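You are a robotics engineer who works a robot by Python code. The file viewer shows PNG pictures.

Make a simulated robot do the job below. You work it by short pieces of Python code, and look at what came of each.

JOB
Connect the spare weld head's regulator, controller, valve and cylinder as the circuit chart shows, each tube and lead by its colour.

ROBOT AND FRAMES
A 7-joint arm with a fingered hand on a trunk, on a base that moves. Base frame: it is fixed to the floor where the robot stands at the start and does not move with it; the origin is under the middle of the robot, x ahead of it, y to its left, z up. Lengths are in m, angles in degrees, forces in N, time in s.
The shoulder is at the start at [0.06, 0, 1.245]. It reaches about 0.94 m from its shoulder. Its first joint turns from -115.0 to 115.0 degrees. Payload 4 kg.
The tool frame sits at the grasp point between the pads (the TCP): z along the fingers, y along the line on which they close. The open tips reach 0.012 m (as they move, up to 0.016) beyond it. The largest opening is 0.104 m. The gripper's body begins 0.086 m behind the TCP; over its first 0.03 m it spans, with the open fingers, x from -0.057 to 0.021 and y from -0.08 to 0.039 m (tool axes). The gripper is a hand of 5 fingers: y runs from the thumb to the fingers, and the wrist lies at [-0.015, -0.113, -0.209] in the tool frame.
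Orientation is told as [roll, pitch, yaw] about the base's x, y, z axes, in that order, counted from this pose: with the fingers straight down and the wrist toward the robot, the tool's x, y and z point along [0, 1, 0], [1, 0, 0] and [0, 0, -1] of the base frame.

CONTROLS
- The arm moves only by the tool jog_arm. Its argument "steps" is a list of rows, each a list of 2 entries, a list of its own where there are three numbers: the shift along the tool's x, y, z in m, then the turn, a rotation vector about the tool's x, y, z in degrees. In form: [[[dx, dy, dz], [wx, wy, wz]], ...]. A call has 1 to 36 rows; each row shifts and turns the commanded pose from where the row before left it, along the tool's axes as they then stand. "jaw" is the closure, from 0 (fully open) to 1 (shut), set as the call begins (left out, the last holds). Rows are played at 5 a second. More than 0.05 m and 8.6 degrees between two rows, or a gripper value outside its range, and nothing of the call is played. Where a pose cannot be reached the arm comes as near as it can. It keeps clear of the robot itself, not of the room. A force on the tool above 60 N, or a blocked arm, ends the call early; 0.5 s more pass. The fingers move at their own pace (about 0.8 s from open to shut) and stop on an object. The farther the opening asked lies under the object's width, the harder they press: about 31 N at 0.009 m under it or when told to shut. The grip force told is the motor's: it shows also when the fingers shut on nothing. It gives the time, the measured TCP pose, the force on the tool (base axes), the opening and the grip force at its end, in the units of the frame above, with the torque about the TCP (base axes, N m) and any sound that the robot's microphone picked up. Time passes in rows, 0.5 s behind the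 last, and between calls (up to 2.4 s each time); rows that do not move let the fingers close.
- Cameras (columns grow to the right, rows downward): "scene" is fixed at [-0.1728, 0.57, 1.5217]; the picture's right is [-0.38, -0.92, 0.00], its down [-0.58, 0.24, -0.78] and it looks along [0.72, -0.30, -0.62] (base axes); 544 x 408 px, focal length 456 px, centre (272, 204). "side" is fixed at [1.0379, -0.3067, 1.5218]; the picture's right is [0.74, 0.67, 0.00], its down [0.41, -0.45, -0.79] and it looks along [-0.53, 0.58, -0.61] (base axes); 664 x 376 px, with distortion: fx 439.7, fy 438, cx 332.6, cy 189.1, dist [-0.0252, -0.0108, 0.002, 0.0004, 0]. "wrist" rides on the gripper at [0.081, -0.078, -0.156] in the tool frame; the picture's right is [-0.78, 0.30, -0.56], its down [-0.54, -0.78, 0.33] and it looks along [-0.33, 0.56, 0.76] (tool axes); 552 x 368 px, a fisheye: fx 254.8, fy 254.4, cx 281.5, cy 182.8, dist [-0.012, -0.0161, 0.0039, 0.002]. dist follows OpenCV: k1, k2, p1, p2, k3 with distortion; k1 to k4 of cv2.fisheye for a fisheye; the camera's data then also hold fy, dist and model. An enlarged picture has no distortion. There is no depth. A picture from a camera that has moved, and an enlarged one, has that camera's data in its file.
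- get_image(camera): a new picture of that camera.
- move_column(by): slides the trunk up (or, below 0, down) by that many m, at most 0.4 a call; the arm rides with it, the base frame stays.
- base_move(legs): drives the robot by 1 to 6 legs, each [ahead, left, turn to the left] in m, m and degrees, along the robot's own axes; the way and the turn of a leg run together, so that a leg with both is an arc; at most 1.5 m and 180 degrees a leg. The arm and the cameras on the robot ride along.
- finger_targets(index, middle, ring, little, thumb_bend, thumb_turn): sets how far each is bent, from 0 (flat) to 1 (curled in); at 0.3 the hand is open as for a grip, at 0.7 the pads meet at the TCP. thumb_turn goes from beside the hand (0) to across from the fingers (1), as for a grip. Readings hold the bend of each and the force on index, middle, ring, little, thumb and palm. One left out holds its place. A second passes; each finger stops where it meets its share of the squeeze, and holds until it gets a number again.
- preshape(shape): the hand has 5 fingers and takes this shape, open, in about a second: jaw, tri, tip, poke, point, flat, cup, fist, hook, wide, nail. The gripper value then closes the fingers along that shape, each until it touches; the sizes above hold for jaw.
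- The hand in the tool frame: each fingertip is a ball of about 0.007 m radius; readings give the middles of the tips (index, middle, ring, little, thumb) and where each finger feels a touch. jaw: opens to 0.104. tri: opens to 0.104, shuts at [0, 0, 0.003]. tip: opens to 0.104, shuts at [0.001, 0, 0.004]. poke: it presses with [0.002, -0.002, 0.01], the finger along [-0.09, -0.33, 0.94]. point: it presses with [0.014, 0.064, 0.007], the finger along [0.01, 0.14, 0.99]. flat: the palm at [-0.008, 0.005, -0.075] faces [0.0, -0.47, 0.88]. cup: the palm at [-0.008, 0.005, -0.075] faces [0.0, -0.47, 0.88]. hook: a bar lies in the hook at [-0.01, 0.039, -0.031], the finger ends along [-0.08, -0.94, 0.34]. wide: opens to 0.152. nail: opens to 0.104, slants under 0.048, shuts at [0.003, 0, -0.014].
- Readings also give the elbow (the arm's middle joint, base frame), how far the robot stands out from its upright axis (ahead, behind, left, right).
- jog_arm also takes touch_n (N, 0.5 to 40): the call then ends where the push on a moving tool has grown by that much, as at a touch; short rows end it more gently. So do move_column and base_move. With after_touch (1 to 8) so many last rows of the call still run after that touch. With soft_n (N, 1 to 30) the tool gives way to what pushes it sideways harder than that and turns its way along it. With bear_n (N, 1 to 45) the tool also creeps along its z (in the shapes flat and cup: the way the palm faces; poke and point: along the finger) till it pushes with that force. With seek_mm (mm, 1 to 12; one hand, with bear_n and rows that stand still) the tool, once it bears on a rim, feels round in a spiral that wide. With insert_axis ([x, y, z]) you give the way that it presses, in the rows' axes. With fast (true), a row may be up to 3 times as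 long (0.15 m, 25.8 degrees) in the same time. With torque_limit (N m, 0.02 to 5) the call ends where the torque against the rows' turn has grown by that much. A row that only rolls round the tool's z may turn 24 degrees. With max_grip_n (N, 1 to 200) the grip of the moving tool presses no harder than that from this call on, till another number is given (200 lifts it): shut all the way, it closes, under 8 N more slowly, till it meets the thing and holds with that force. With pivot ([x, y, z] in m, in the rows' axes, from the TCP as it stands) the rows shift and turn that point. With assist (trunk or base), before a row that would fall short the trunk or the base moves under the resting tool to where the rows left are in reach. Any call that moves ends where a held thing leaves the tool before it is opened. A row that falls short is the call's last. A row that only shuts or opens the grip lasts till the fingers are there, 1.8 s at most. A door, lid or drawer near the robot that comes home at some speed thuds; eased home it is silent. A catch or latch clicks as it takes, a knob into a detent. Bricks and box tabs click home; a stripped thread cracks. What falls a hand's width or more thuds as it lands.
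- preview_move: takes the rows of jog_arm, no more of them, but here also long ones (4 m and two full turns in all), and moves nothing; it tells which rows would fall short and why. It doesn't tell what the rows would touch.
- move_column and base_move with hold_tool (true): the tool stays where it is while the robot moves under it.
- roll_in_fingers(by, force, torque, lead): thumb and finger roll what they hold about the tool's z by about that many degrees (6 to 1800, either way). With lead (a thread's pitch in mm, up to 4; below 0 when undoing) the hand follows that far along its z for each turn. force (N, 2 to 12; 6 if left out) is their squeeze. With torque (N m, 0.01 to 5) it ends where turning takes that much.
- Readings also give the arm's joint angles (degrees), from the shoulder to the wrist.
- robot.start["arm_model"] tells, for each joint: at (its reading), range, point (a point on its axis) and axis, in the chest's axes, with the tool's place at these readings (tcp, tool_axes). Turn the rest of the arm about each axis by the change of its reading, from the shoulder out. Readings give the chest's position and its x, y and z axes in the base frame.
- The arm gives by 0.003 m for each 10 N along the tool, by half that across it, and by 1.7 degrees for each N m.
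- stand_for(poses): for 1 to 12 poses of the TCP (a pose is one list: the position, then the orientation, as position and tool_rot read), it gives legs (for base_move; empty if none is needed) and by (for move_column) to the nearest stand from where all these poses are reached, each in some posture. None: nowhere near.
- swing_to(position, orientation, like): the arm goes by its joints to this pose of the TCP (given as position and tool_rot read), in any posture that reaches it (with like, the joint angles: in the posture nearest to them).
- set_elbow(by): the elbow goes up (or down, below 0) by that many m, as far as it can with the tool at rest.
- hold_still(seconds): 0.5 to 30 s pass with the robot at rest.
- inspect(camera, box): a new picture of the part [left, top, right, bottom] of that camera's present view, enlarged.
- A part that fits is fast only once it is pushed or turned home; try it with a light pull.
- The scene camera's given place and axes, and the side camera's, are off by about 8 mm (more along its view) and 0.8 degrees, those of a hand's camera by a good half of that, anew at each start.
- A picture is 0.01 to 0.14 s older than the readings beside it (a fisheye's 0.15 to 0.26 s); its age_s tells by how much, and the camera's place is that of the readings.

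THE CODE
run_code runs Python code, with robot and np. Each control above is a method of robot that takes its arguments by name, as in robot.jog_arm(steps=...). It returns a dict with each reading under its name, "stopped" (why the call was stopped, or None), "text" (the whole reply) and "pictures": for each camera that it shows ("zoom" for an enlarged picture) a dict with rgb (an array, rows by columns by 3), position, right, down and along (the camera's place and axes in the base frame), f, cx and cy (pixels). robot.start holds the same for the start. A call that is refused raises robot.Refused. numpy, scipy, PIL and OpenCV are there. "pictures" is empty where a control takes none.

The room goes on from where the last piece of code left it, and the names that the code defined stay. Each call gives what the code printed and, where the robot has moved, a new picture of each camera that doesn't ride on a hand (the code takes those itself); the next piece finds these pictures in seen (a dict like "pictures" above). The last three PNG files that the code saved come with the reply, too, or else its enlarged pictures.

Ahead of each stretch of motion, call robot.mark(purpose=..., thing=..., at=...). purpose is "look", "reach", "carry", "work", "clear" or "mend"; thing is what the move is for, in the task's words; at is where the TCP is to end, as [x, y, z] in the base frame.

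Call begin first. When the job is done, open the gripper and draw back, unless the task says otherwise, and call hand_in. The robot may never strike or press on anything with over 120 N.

Request:
begin()

```text
The code runs in /workdir/runs/start0.
time: 0.0
position: [0.4803, -0.0189, 1.2029]
tool_rot: [0.1, 0.2, 0.0]
wrist_force: [0.6, 0.2, -0.1]
wrist_torque: [-0.02, 0.0, 0.02]
finger_gap: 0.1035
finger_force: 0.1
shape: jaw
bend: [0.3, 0.3, 0.3, 0.3, 0.3, 0.97]
finger forces: [0.0, 0.0, 0.1, 0.1, 0.0, 0.1]
fingertips: [[0.0059, 0.0581, 0.0029], [-0.0105, 0.0582, 0.0043], [-0.0276, 0.0596, 0.0004], [-0.0431, 0.0564, -0.0189], [-0.0004, -0.0589, 0.0019]]
joint angles: [15.7, 1.4, 9.3, 119.9, 9.8, 22.2, -14.4]
elbow: [0.0669, -0.0048, 1.5956]
trunk travel left (down, up): [-0.825, 0.165]
robot x, y, heading: [0.0028, 0.0007, -0.0]
stands out: [0.556, 0.276, 0.276, 0.276]
chest position: [0.0001, 0.0012, 1.2448]
chest axes: [[1.0, 0.0, -0.0008], [0.0, 1.0, -0.0006], [0.0008, 0.0006, 1.0]]
at 0 s; pictures: scene, side
```

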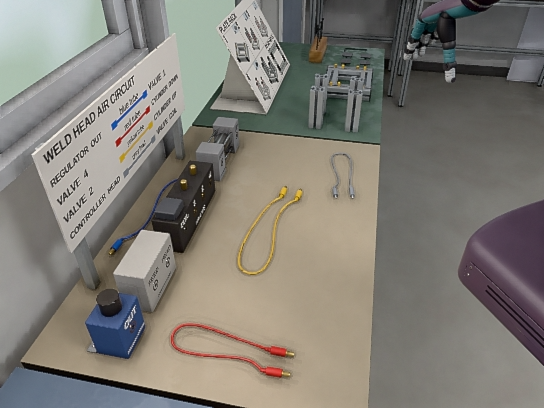

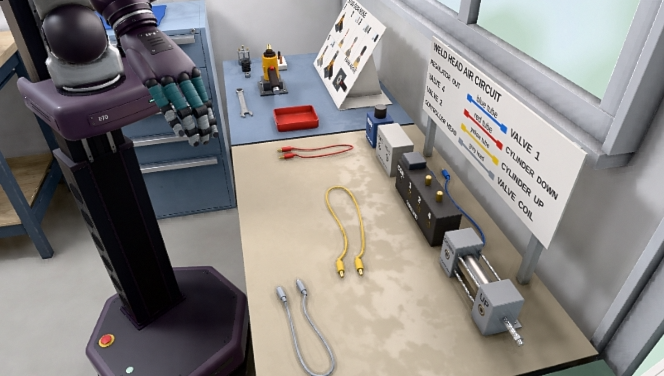

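```python
from PIL import Image
import cv2, json
print({k:v for k,v in robot.start.items() if k not in ('pictures','text')})
for c,p in robot.start['pictures'].items():
    print(c,{k:v for k,v in p.items() if k!='rgb'})
def zoom(cam,box,name):
    r=robot.inspect(camera=cam,box=box)
    p=r['pictures']['zoom']
    Image.fromarray(p['rgb']).save(name+'.png')
    print(name,p['rgb'].shape,{k:v for k,v in p.items() if k!='rgb'})
    return p
z1=zoom('scene',[20,20,220,260],'z1')
z2=zoom('scene',[70,190,230,370],'z2')
z3=zoom('side',[350,90,550,360],'z3')
```

```text
{'stopped': None, 'time': 0.0, 'position': [0.4803, -0.0189, 1.2029], 'tool_rot': [0.1, 0.2, 0.0], 'wrist_force': [0.6, 0.2, -0.1], 'wrist_torque': [-0.02, 0.0, 0.02], 'finger_gap': 0.1035, 'finger_force': 0.1, 'shape': 'jaw', 'bend': [0.3, 0.3, 0.3, 0.3, 0.3, 0.97], 'finger forces': [0.0, 0.0, 0.1, 0.1, 0.0, 0.1], 'fingertips': [[0.0059, 0.0581, 0.0029], [-0.0105, 0.0582, 0.0043], [-0.0276, 0.0596, 0.0004], [-0.0431, 0.0564, -0.0189], [-0.0004, -0.0589, 0.0019]], 'joint angles': [15.7, 1.4, 9.3, 119.9, 9.8, 22.2, -14.4], 'elbow': [0.0669, -0.0048, 1.5956], 'trunk travel left (down, up)': [-0.825, 0.165], 'robot x, y, heading': [0.0028, 0.0007, -0.0], 'stands out': [0.556, 0.276, 0.276, 0.276], 'chest position': [0.0001, 0.0012, 1.2448], 'chest axes': [[1.0, 0.0, -0.0008], [0.0, 1.0, -0.0006], [0.0008, 0.0006, 1.0]], 'arm_model': {'at': [15.71, 1.4, 9.28, 119.89, 9.79, 22.21, -14.36], 'range': [[-112.0, 112.0], [-18.0, 155.0], [-147.0, 147.0], [2.0, 152.0], [-164.0, 164.0], [-115.0, 115.0], [-172.0, 172.0]], 'point': [[0.0591, -0.0007, -0.0998], [0.059, -0.0007, 0.0002], [0.0614, -0.0015, 0.1051], [0.067, -0.0032, 0.3501], [0.1622, -0.0137, 0.292], [0.3645, -0.0359, 0.1686], [0.4066, -0.0359, 0.1127]], 'axis':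 [[0.0008, 0.0006, -1.0], [0.2708, 0.9626, 0.0008], [0.0227, -0.0072, 0.9997], [0.1121, 0.9937, 0.0046], [0.85, -0.0935, -0.5185], [0.198, 0.9687, 0.1499], [0.6023, 0.0004, -0.7983]], 'slides': [False, False, False, False, False, False, False], 'tcp': [0.4781, -0.0208, -0.0406], 'tool_axes': [[0.0, 1.0, 0.0006], [1.0, 0.0, 0.0006], [0.0006, 0.0006, -1.0]]}}
scene {'position': array([-0.1728,  0.57  ,  1.5217]), 'right': array([-0.3814, -0.9244,  0.    ]), 'down': array([-0.5752,  0.2373, -0.7828]), 'along': array([ 0.7237, -0.2986, -0.6222]), 'f': 456.2, 'cx': 272.0, 'cy': 204.0, 'age_s': 0.099}
wrist {'position': array([0.4026, 0.0632, 1.3608]), 'right': array([ 0.2965, -0.7761,  0.5565]), 'down': array([-0.7781, -0.5343, -0.3305]), 'along': array([ 0.5539, -0.335 , -0.7623]), 'f': 254.8, 'cx': 281.5, 'cy': 182.8, 'fy': 254.4, 'dist': array([-0.012 , -0.0161,  0.0039,  0.002 ]), 'model': 'fisheye', 'age_s': 0.227}
side {'position': array([ 1.0379, -0.3067,  1.5218]), 'right': array([0.7382, 0.6746, 0.    ]), 'down': array([ 0.4129, -0.4519, -0.7908]), 'along': array([-0.5334,  0.5837, -0.6121]), 'f': 439.7, 'cx': 332.6, 'cy': 189.1, 'fy': 438.0, 'dist': array([-0.0252, -0.0108,  0.002 ,  0.0004,  0.    ]), 'model': 'radial', 'age_s': 0.096}
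z1 (408, 544, 3) {'position': array([-0.1728,  0.57  ,  1.5217]), 'right': array([-0.3814, -0.9244,  0.    ]), 'down': array([-0.5752,  0.2373, -0.7828]), 'along': array([ 0.7237, -0.2986, -0.6222]), 'f': 775.6, 'cx': 462.4, 'cy': 312.8, 'age_s': 0.099}
z2 (408, 544, 3) {'position': array([-0.1728,  0.57  ,  1.5217]), 'right': array([-0.3814, -0.9244,  0.    ]), 'down': array([-0.5752,  0.2373, -0.7828]), 'along': array([ 0.7237, -0.2986, -0.6222]), 'f': 1034.1, 'cx': 548.5, 'cy': 31.7, 'age_s': 0.099}
z3 (377, 664, 3) {'position': array([ 1.0379, -0.3067,  1.5218]), 'right': array([0.7382, 0.6746, 0.    ]), 'down': array([ 0.4129, -0.4519, -0.7908]), 'along': array([-0.5334,  0.5837, -0.6121]), 'f': 605.4, 'cx': 187.4, 'cy': 138.4, 'age_s': 0.096}
at 0 s; pictures: z1.png, z2.png, z3.png
```

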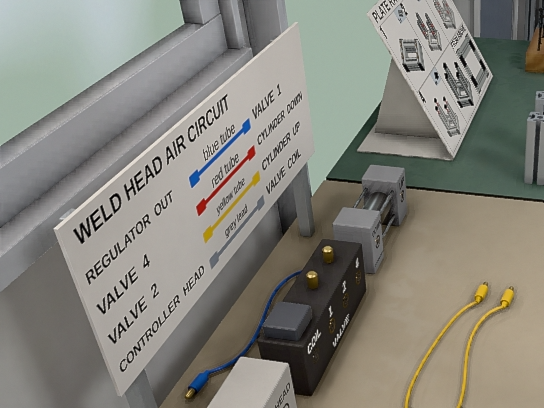

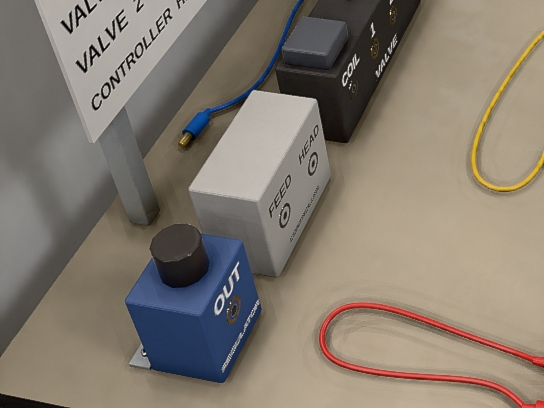

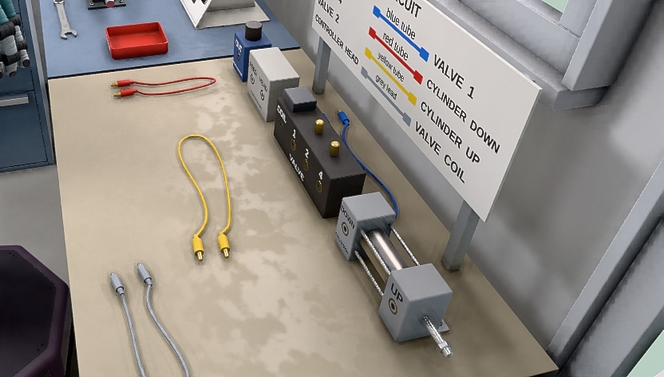

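```python
z1=zoom('side',[420,150,530,280],'z1')
z2=zoom('scene',[140,110,250,210],'z2')
r=robot.get_image(camera='wrist')
p=r['pictures']['wrist']; Image.fromarray(p['rgb']).resize((1104,736),Image.LANCZOS).save('z3.png')
```

```text
z1 (377, 664, 3) {'position': array([ 1.0379, -0.3067,  1.5218]), 'right': array([0.7382, 0.6746, 0.    ]), 'down': array([ 0.4129, -0.4519, -0.7908]), 'along': array([-0.5334,  0.5837, -0.6121]), 'f': 1261.8, 'cx': -78.5, 'cy': 113.8, 'age_s': 0.096}
z2 (408, 544, 3) {'position': array([-0.1728,  0.57  ,  1.5217]), 'right': array([-0.3814, -0.9244,  0.    ]), 'down': array([-0.5752,  0.2373, -0.7828]), 'along': array([ 0.7237, -0.2986, -0.6222]), 'f': 1861.4, 'cx': 586.2, 'cy': 383.5, 'age_s': 0.099}
at 0 s; pictures: z1.png, z2.png, z3.png
```

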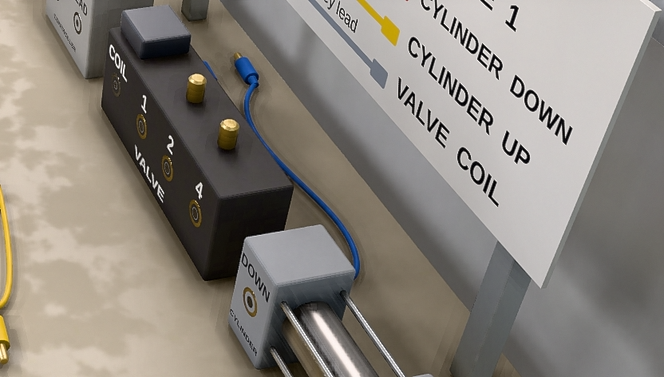

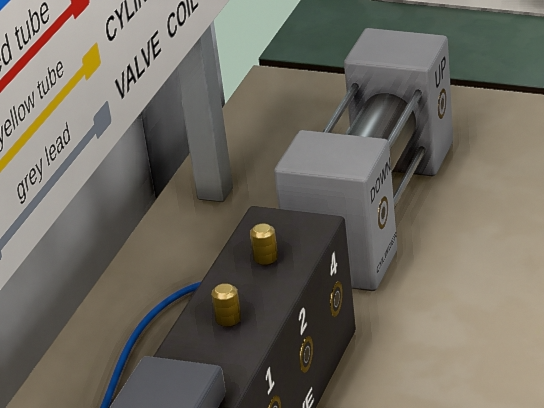

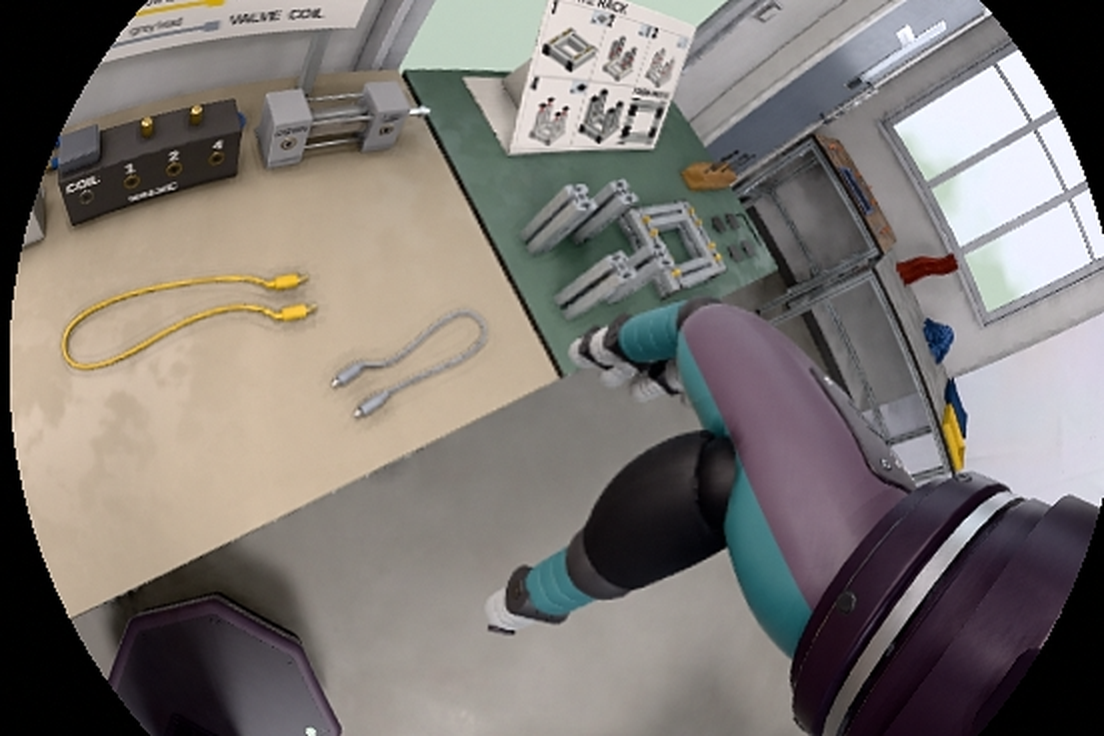

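```python
from scipy.spatial.transform import Rotation as Rot
from scipy.optimize import least_squares
from PIL import ImageDraw
def camR(p):
    R=np.array([p['right'],p['down'],p['along']],float).T
    U,S,Vt=np.linalg.svd(R); return U@Vt
def ray(p,u,v):
    fy=p.get('fy',p['f'])
    K=np.array([[p['f'],0,p['cx']],[0,fy,p['cy']],[0,0,1.]])
    if p.get('model')=='fisheye':
        xy=cv2.fisheye.undistortPoints(np.array([[[u,v]]],float),K,np.array(p['dist'],float))[0,0]
    elif p.get('model')=='radial':
        xy=cv2.undistortPoints(np.array([[[u,v]]],float),K,np.array(p['dist'],float))[0,0]
    else: xy=[(u-p['cx'])/p['f'],(v-p['cy'])/fy]
    d=camR(p)@np.array([xy[0],xy[1],1.]); return np.array(p['position'],float),d/np.linalg.norm(d)
def proj(p,X):
    X=np.atleast_2d(np.array(X,float)); c=(X-p['position'])@camR(p)
    fy=p.get('fy',p['f'])
    K=np.array([[p['f'],0,p['cx']],[0,fy,p['cy']],[0,0,1.]])
    if p.get('model')=='fisheye':
        r=np.hypot(c[:,0],c[:,1]); th=np.arctan2(r,c[:,2]); k=p['dist']
        td=th*(1+k[0]*th**2+k[1]*th**4+k[2]*th**6+k[3]*th**8)
        o=np.c_[p['f']*td*c[:,0]/r+p['cx'],fy*td*c[:,1]/r+p['cy']]
    elif p.get('model')=='radial':
        o=cv2.projectPoints(c,np.zeros(3),np.zeros(3),K,np.array(p['dist'],float))[0][:,0]
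    else: o=np.c_[p['f']*c[:,0]/c[:,2]+p['cx'],fy*c[:,1]/c[:,2]+p['cy']]
    return o if len(o)>1 else o[0]
def tri(*obs):
    A=np.zeros((3,3));b=np.zeros(3);rs=[]
    for p,u,v in obs:
        o,d=ray(p,u,v);M=np.eye(3)-np.outer(d,d);A+=M;b+=M@o;rs.append((o,M))
    X=np.linalg.solve(A,b)
    return X,[round(float(np.linalg.norm(M@(X-o))),4) for o,M in rs]
def onz(p,u,v,z):
    o,d=ray(p,u,v); return o+d*(z-o[2])/d[2]
np.set_printoptions(precision=4,suppress=True,linewidth=160)
S0=robot.start['pictures']
Z={}
def zoom(cam,box,name,key=None,scale=2):
    r=robot.inspect(camera=cam,box=[int(b) for b in box])
    p=r['pictures']['zoom']
    im=Image.fromarray(p['rgb'])
    if scale!=1: im=im.resize((im.width*scale,im.height*scale),Image.BICUBIC)
    im.save(name+'.png')
    if key: Z[key]=p
    return p
zoom('wrist',[20,30,150,120],'z1','w_valve')
zoom('side',[385,140,495,250],'z2','d_valve')
zoom('scene',[140,155,240,255],'z3','s_valve')
for k in Z: print(k,Z[k]['rgb'].shape,{a:b for a,b in Z[k].items() if a!='rgb'})
```

```text
w_valve (552, 552, 3) {'position': array([0.4026, 0.0632, 1.3608]), 'right': array([ 0.2965, -0.7761,  0.5565]), 'down': array([-0.7781, -0.5343, -0.3305]), 'along': array([ 0.5539, -0.335 , -0.7623]), 'f': 296.0, 'cx': 634.6, 'cy': 634.6, 'age_s': 0.227}
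d_valve (377, 664, 3) {'position': array([ 1.0379, -0.3067,  1.5218]), 'right': array([0.7382, 0.6746, 0.    ]), 'down': array([ 0.4129, -0.4519, -0.7908]), 'along': array([-0.5334,  0.5837, -0.6121]), 'f': 1493.8, 'cx': -34.0, 'cy': 168.6, 'age_s': 0.096}
s_valve (408, 544, 3) {'position': array([-0.1728,  0.57  ,  1.5217]), 'right': array([-0.3814, -0.9244,  0.    ]), 'down': array([-0.5752,  0.2373, -0.7828]), 'along': array([ 0.7237, -0.2986, -0.6222]), 'f': 1861.4, 'cx': 606.6, 'cy': 199.9, 'age_s': 0.099}
at 0 s; pictures: z1.png, z2.png, z3.png
```

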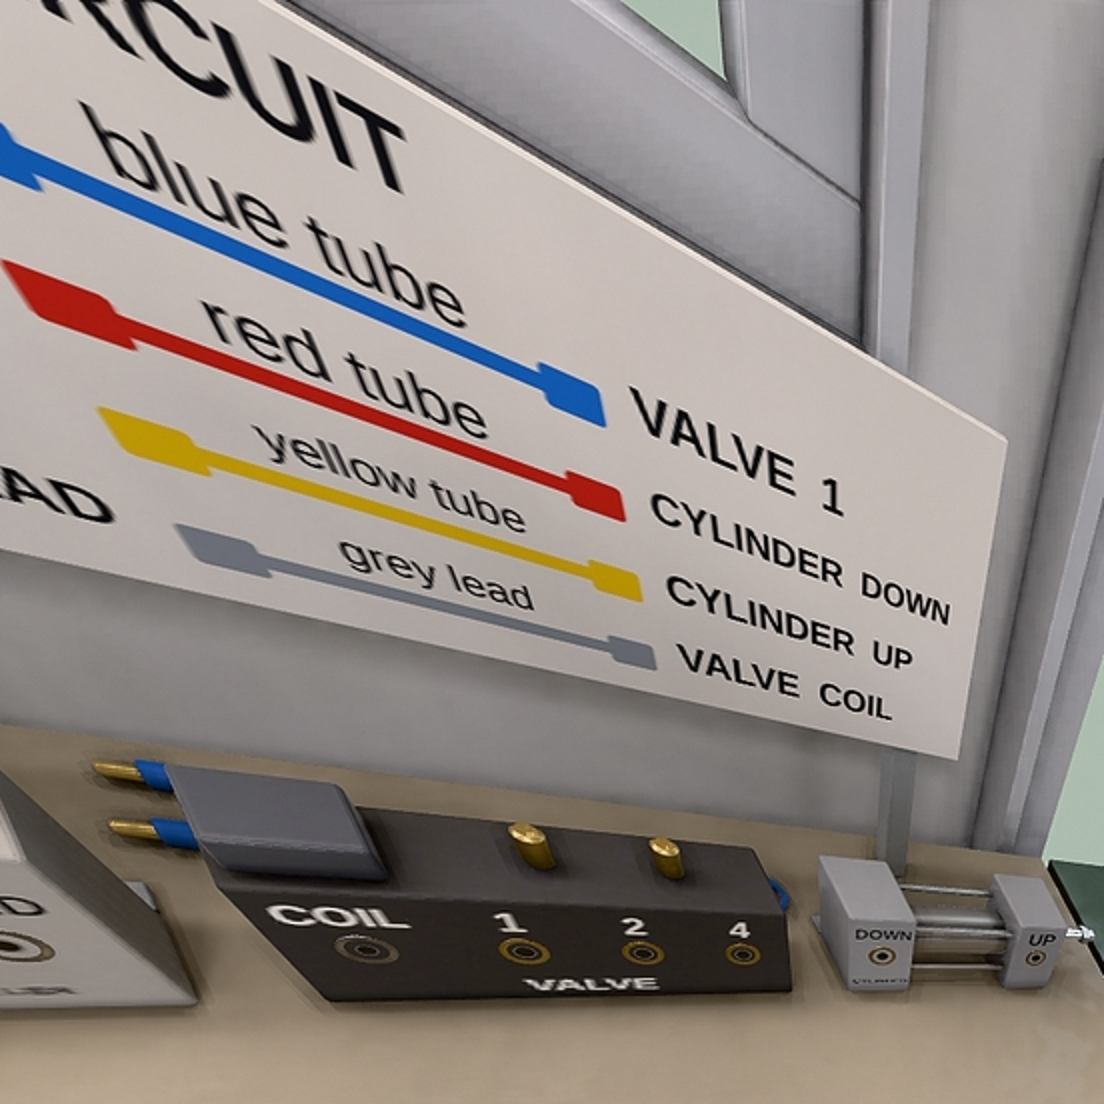

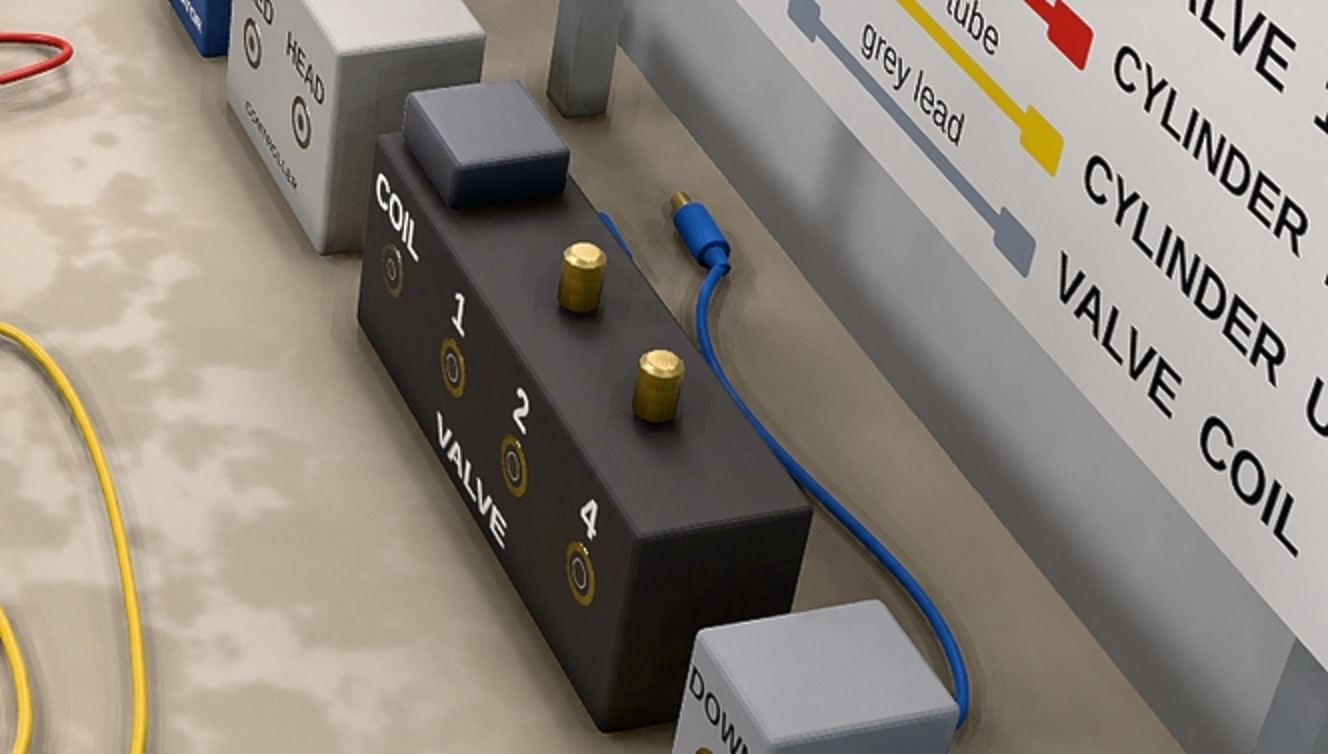

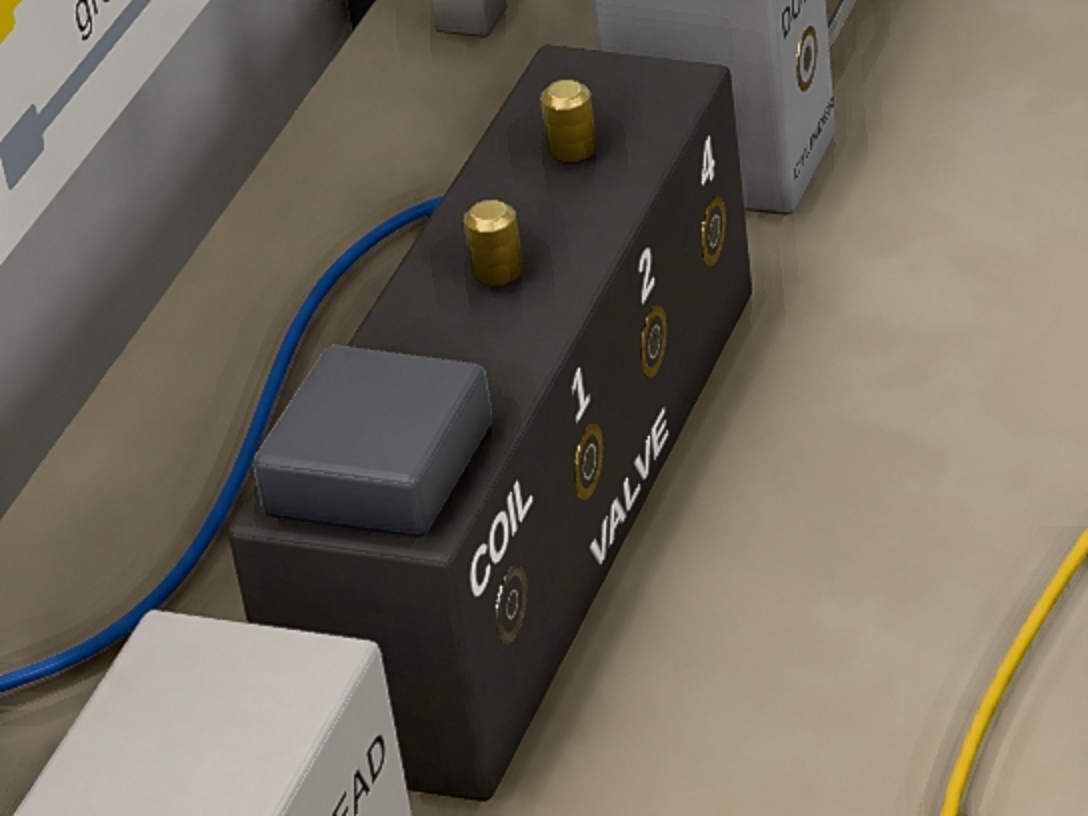

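```python
zoom('side',[345,95,435,185],'z1','d_reg')
zoom('side',[430,220,540,350],'z2','d_cyl')
zoom('scene',[80,225,200,365],'z3','s_reg')
```

```text
at 0 s; pictures: z1.png, z2.png, z3.png
```

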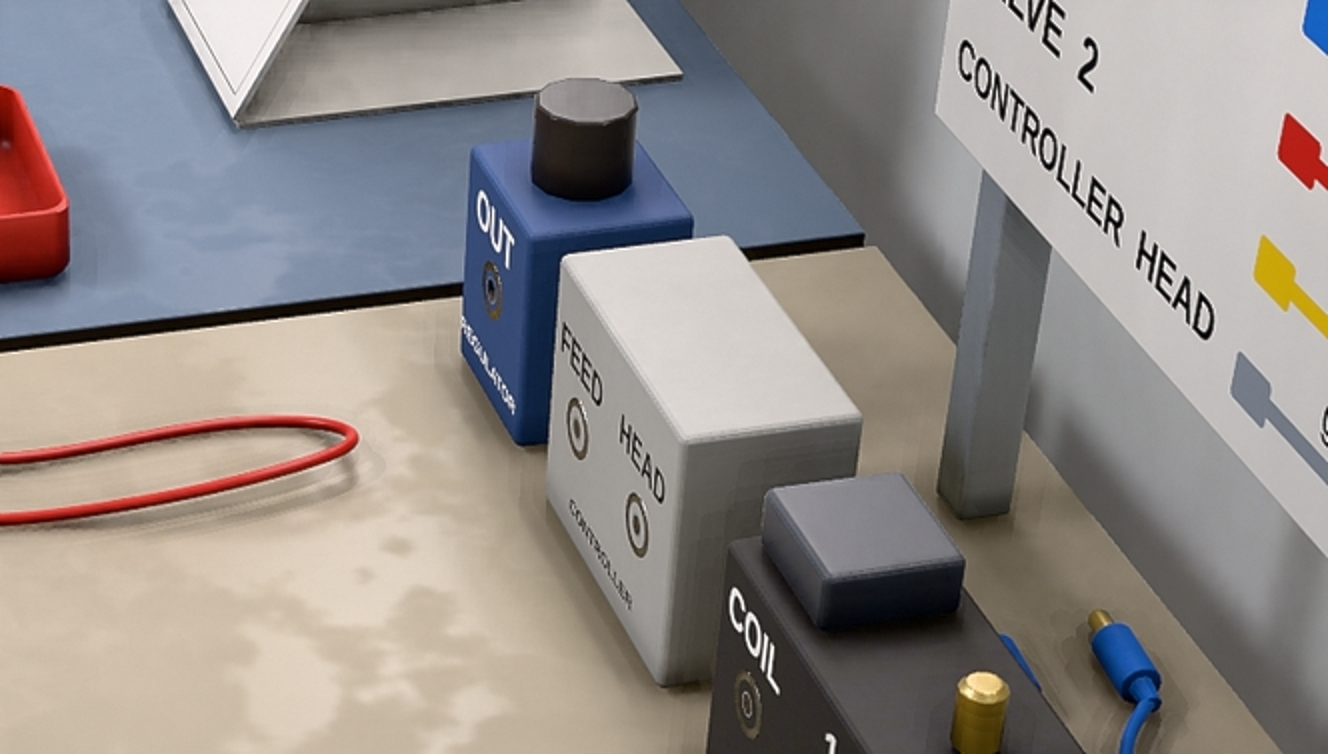

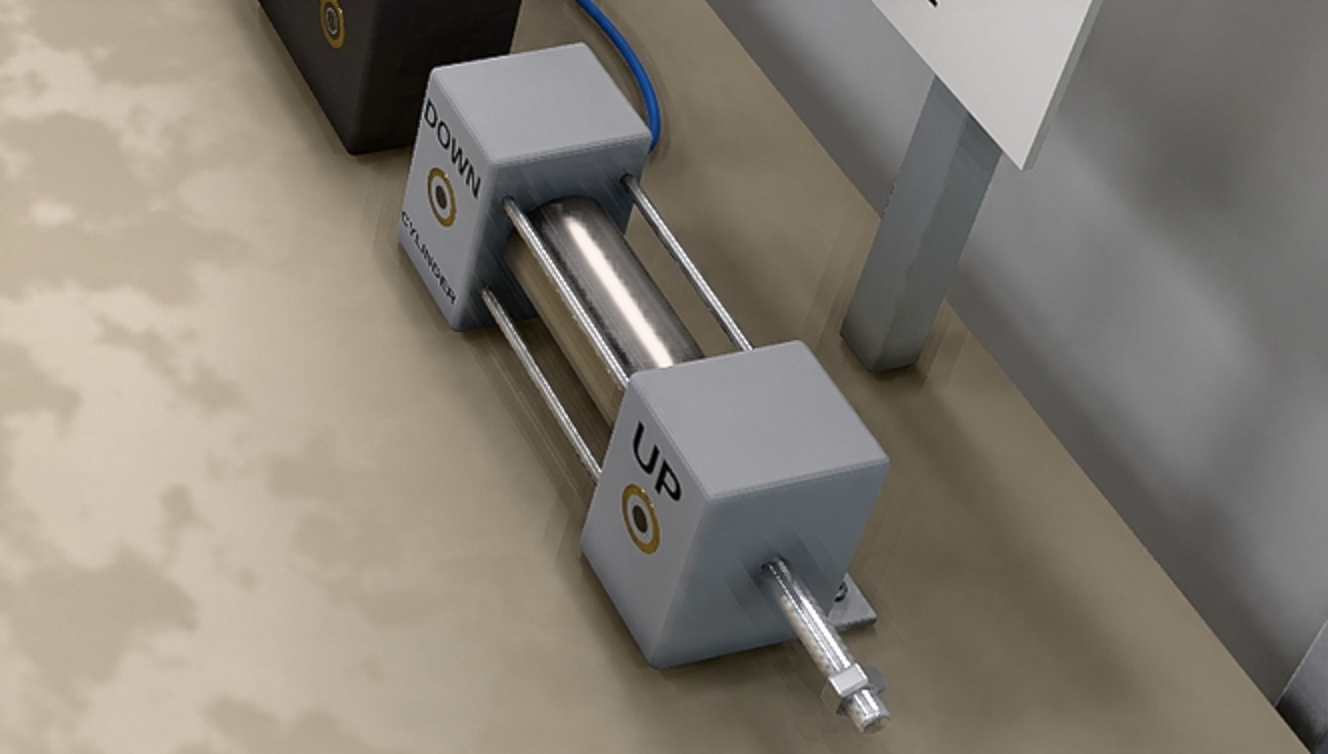

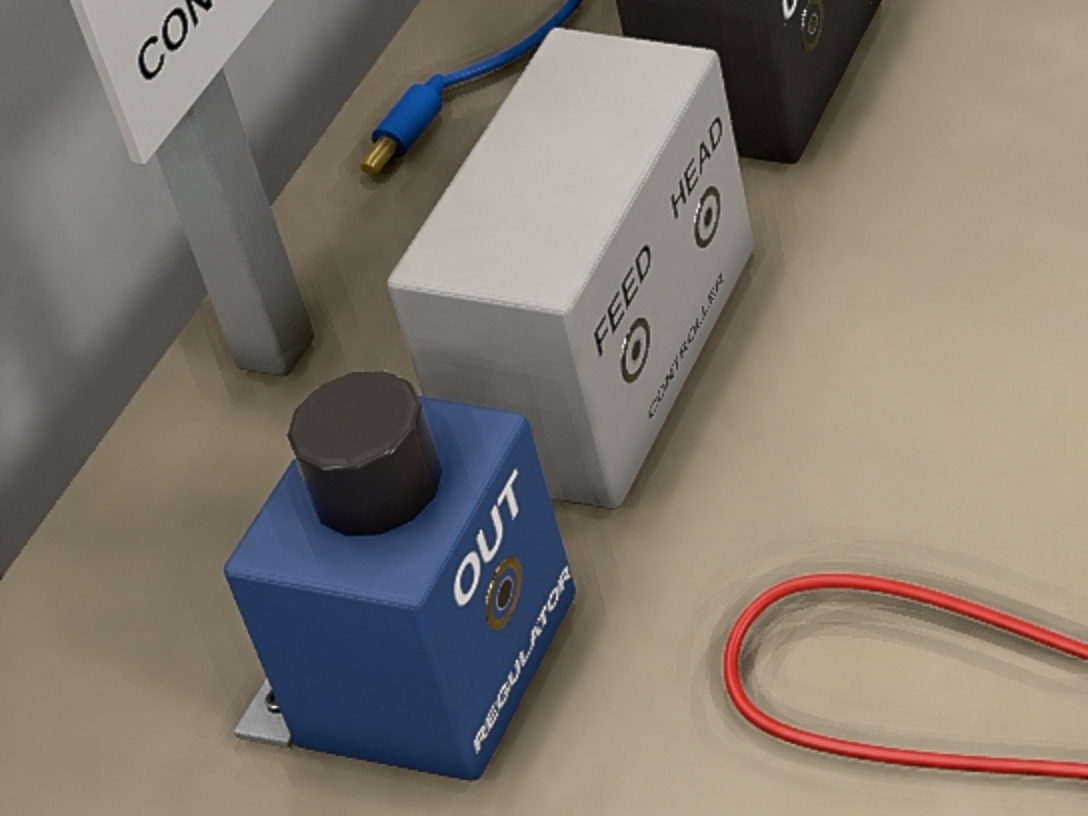

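```python
zoom('scene',[180,110,270,190],'z1','s_cyl')
zoom('scene',[265,145,365,220],'z2','s_yg')
zoom('scene',[230,325,320,392],'z3','s_red')
```

```text
at 0 s; pictures: z1.png, z2.png, z3.png
```

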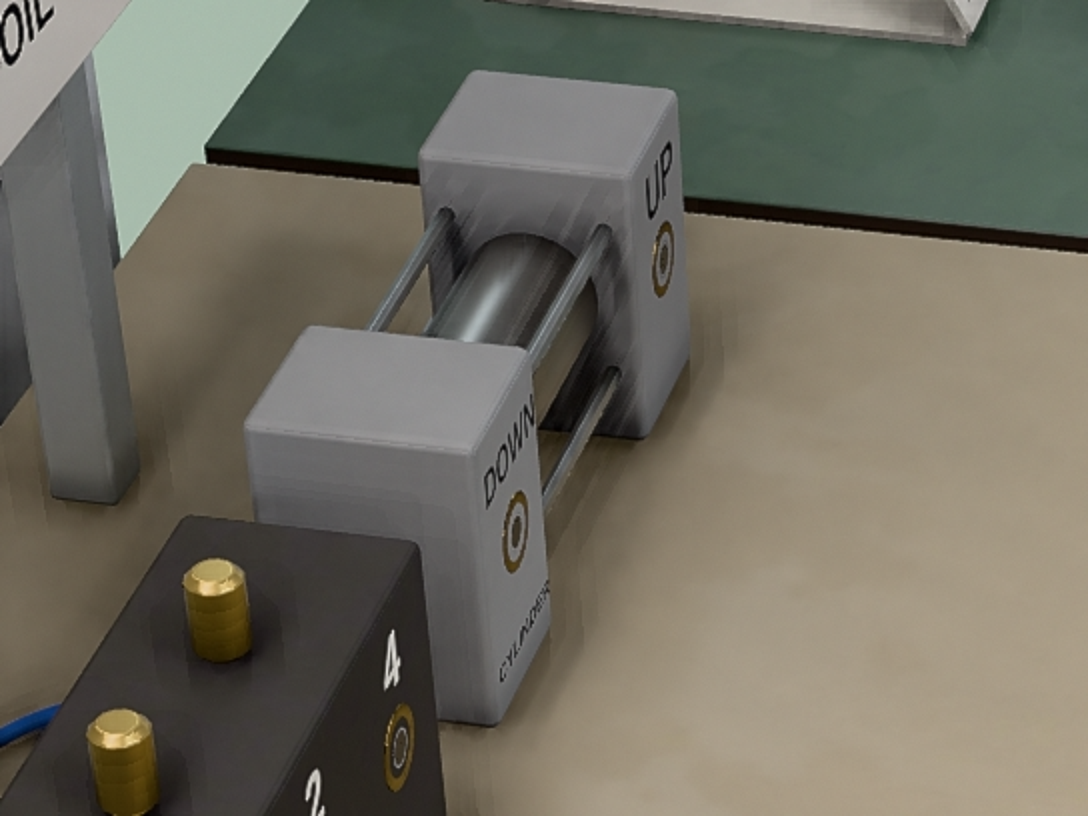

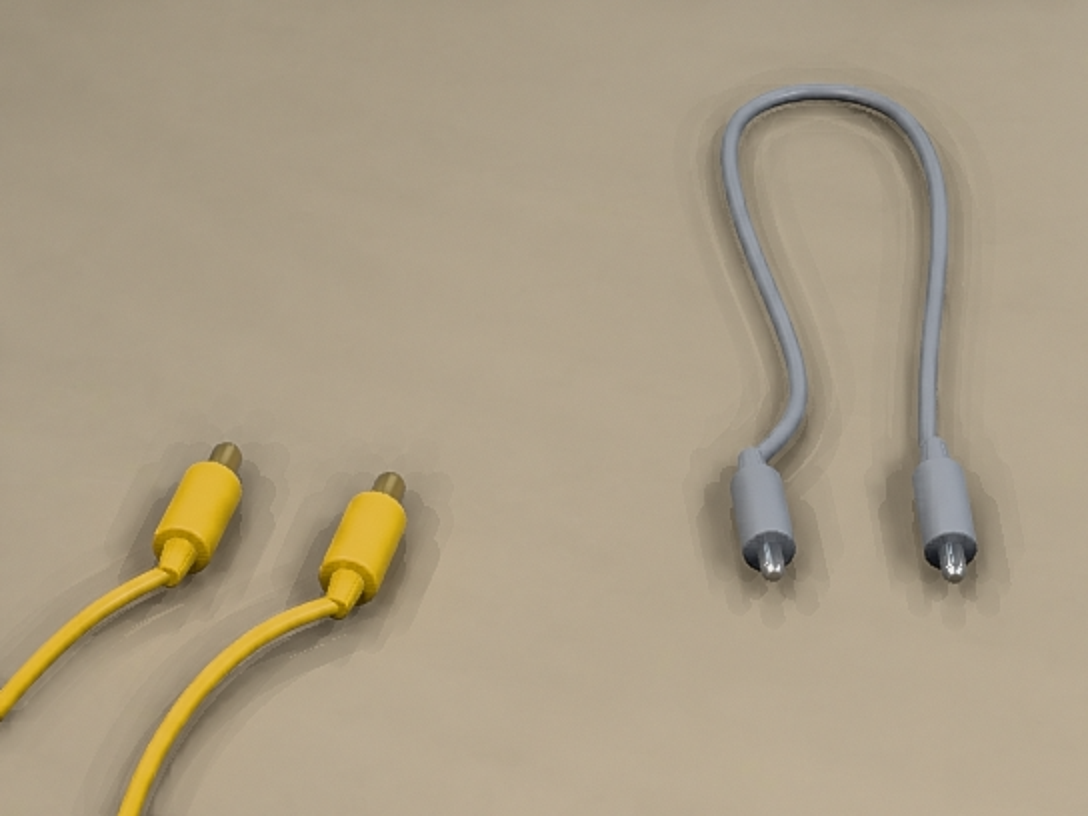

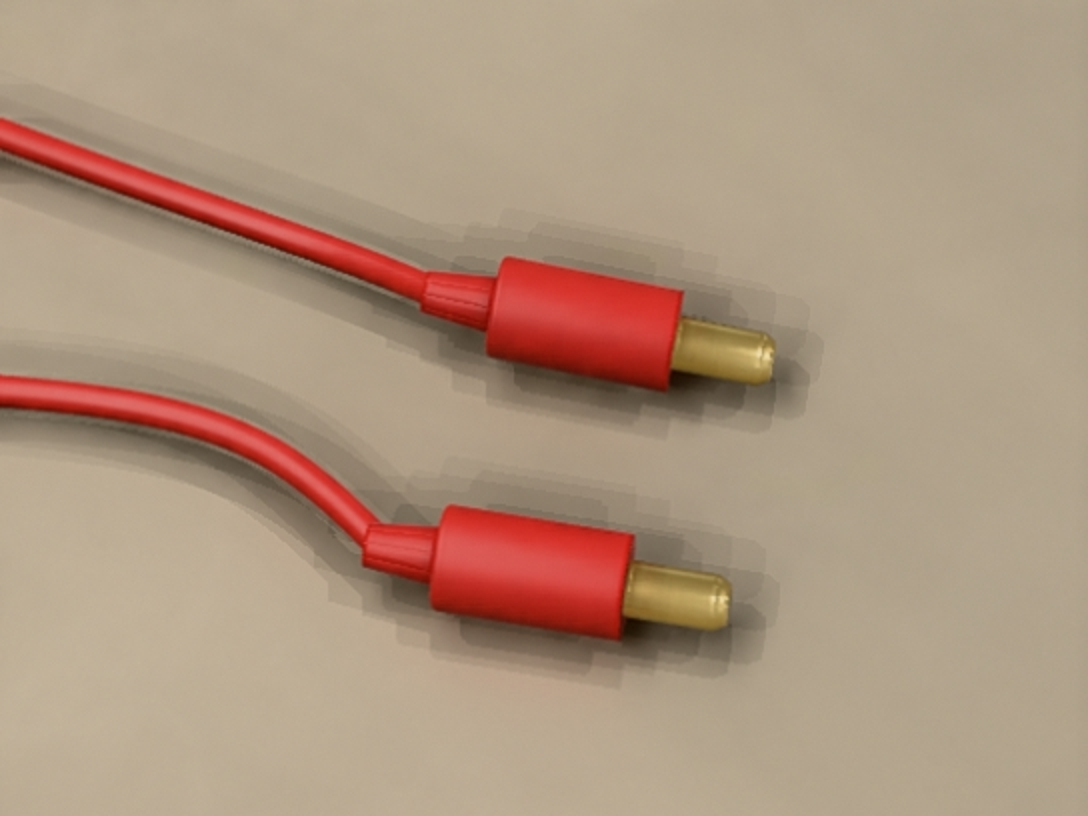

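```python
zoom('side',[265,245,375,310],'z1','d_yg')
zoom('side',[225,125,335,187],'z2','d_red')
zoom('wrist',[120,120,210,215],'z3','w_yg')
```

```text
at 0 s; pictures: z1.png, z2.png, z3.png
```

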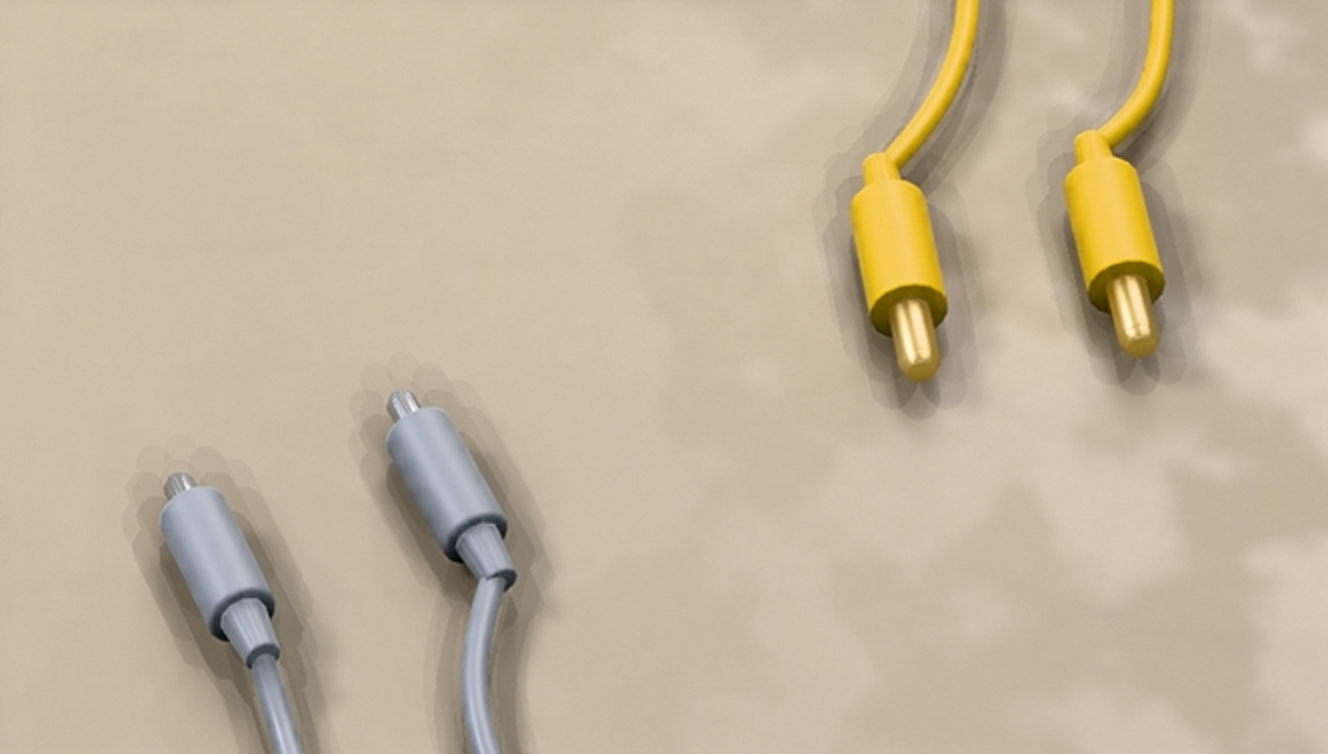

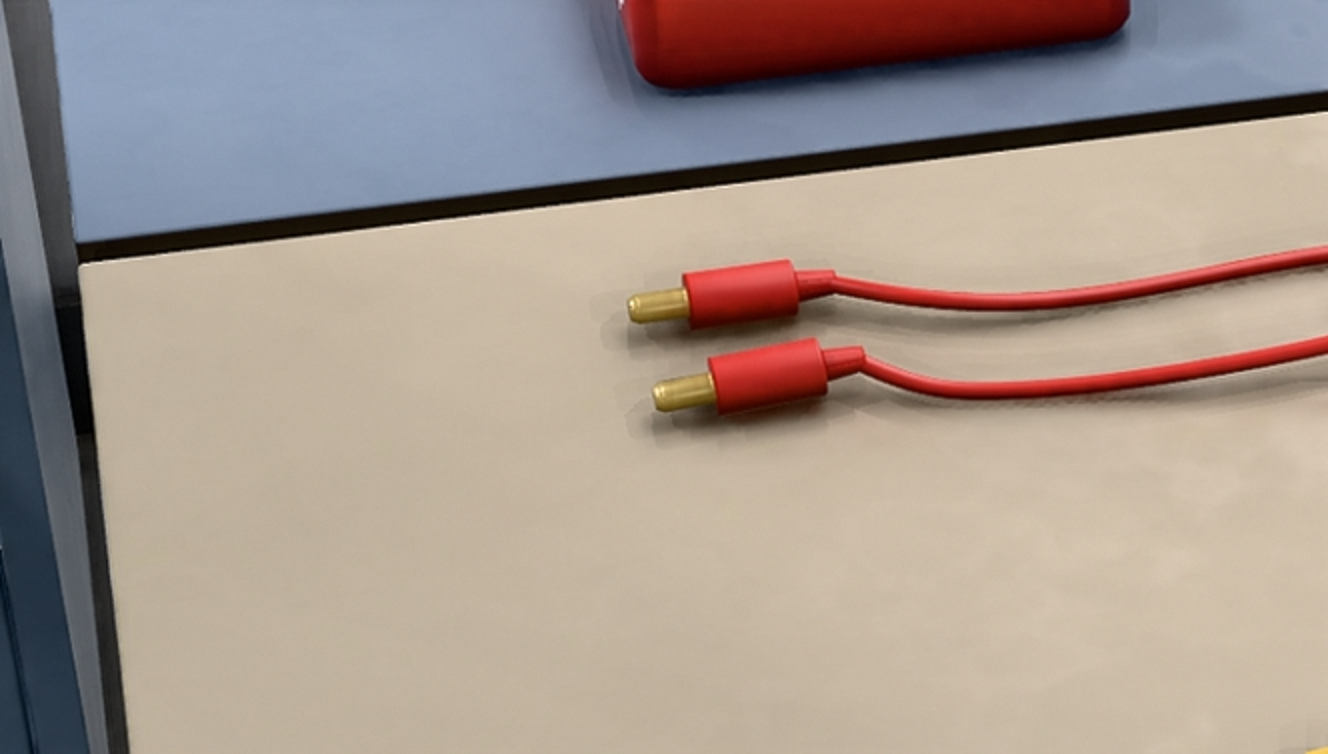

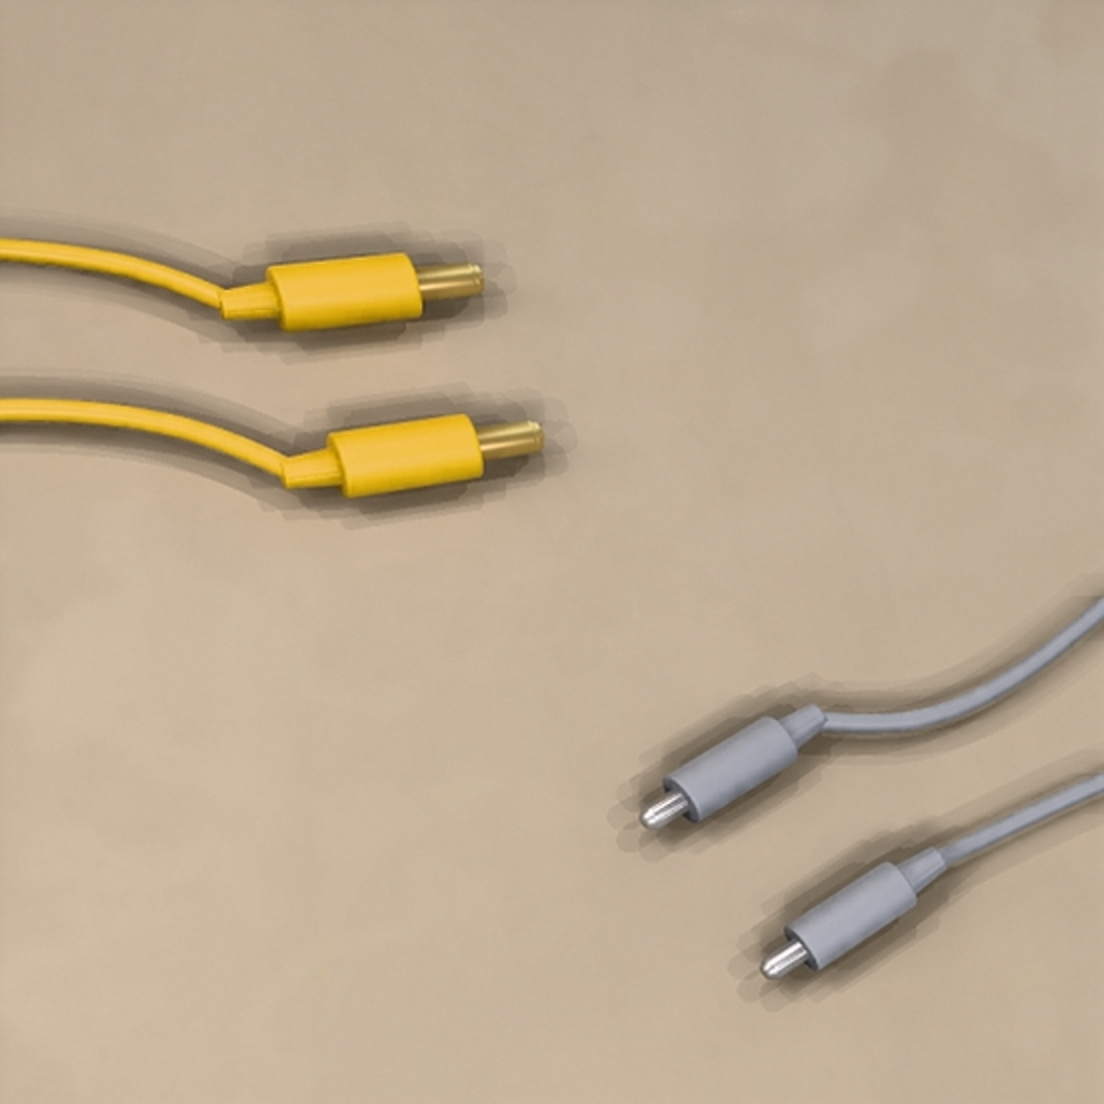

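```python
OBS={
'COIL':[('w_valve',366,949),('d_valve',392,270),('s_valve',512,604),('d_reg',748,704),('s_reg',812,22)],
'V1':[('w_valve',524,951),('d_valve',453,367),('s_valve',589,461)],
'V2':[('w_valve',642,953),('d_valve',514,465),('s_valve',654,341)],
'V4':[('w_valve',742,955),('d_valve',580,572),('s_valve',713,231),('s_cyl',399,747)],
'DOWN':[('w_valve',882,956),('d_cyl',441,197),('s_cyl',516,531)],
'UP':[('w_valve',1036,958),('d_cyl',641,518),('s_cyl',663,259)],
'HEAD':[('d_reg',637,524),('s_reg',707,217)],
'FEED':[('d_reg',577,428),('s_reg',635,349)],
'OUT':[('d_reg',492,289),('s_reg',504,593)],
'br1':[('w_valve',525,831),('d_valve',586,250),('s_valve',490,210)],
'br2':[('w_valve',664,845),('d_valve',662,358),('s_valve',567,90)],
'bAt':[('w_valve',97,769),('d_valve',679,198),('s_reg',369,168)],
'yAt':[('s_yg',229,452),('d_yg',1139,346),('w_yg',483,277)],
'yBt':[('s_yg',391,482),('d_yg',920,370),('w_yg',543,436)],
'gAt':[('s_yg',772,574),('d_yg',400,398),('w_yg',643,822)],
'gBt':[('s_yg',954,576),('d_yg',177,480),('w_yg',763,973)],
'rAt':[('s_red',773,360),('d_red',654,397)],
'rBt':[('s_red',729,604),('d_red',629,309)],
}
for k,o in OBS.items():
    print(k,*tri(*[(Z[a],u/2,v/2) for a,u,v in o]))
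```

```text
COIL [0.5736 0.4569 0.8723] [0.009, 0.0045, 0.0042, 0.0046, 0.0043]
V1 [0.625  0.4214 0.8724] [0.0072, 0.0057, 0.0057]
V2 [0.6703 0.39   0.8727] [0.0073, 0.0054, 0.0058]
V4 [0.716  0.3606 0.8713] [0.0091, 0.0062, 0.004, 0.0037]
DOWN [0.7943 0.3041 0.8734] [0.0084, 0.005, 0.0066]
UP [0.9101 0.2245 0.8738] [0.01, 0.0052, 0.0073]
HEAD [0.4864 0.516  0.8727] [0.0034, 0.0034]
FEED [0.4367 0.5496 0.8726] [0.0039, 0.0039]
OUT [0.3578 0.6033 0.8722] [0.0041, 0.0041]
br1 [0.6626 0.4318 0.9352] [0.0077, 0.0059, 0.006]
br2 [0.7122 0.3972 0.9355] [0.0082, 0.0059, 0.0065]
bAt [0.6041 0.619  0.8327] [0.0079, 0.0064, 0.0054]
yAt [0.6804 0.1733 0.8354] [0.0063, 0.0042, 0.0071]
yBt [0.6552 0.1433 0.8352] [0.0062, 0.0039, 0.0069]
gAt [0.5908 0.0787 0.8342] [0.0053, 0.003, 0.0053]
gBt [0.5748 0.0407 0.8337] [0.0051, 0.0026, 0.005]
rAt [0.2285 0.3599 0.8323] [0.0037, 0.0037]
rBt [0.1961 0.3812 0.8327] [0.0038, 0.0038]
at 0 s; pictures: none, as the robot has not moved
```

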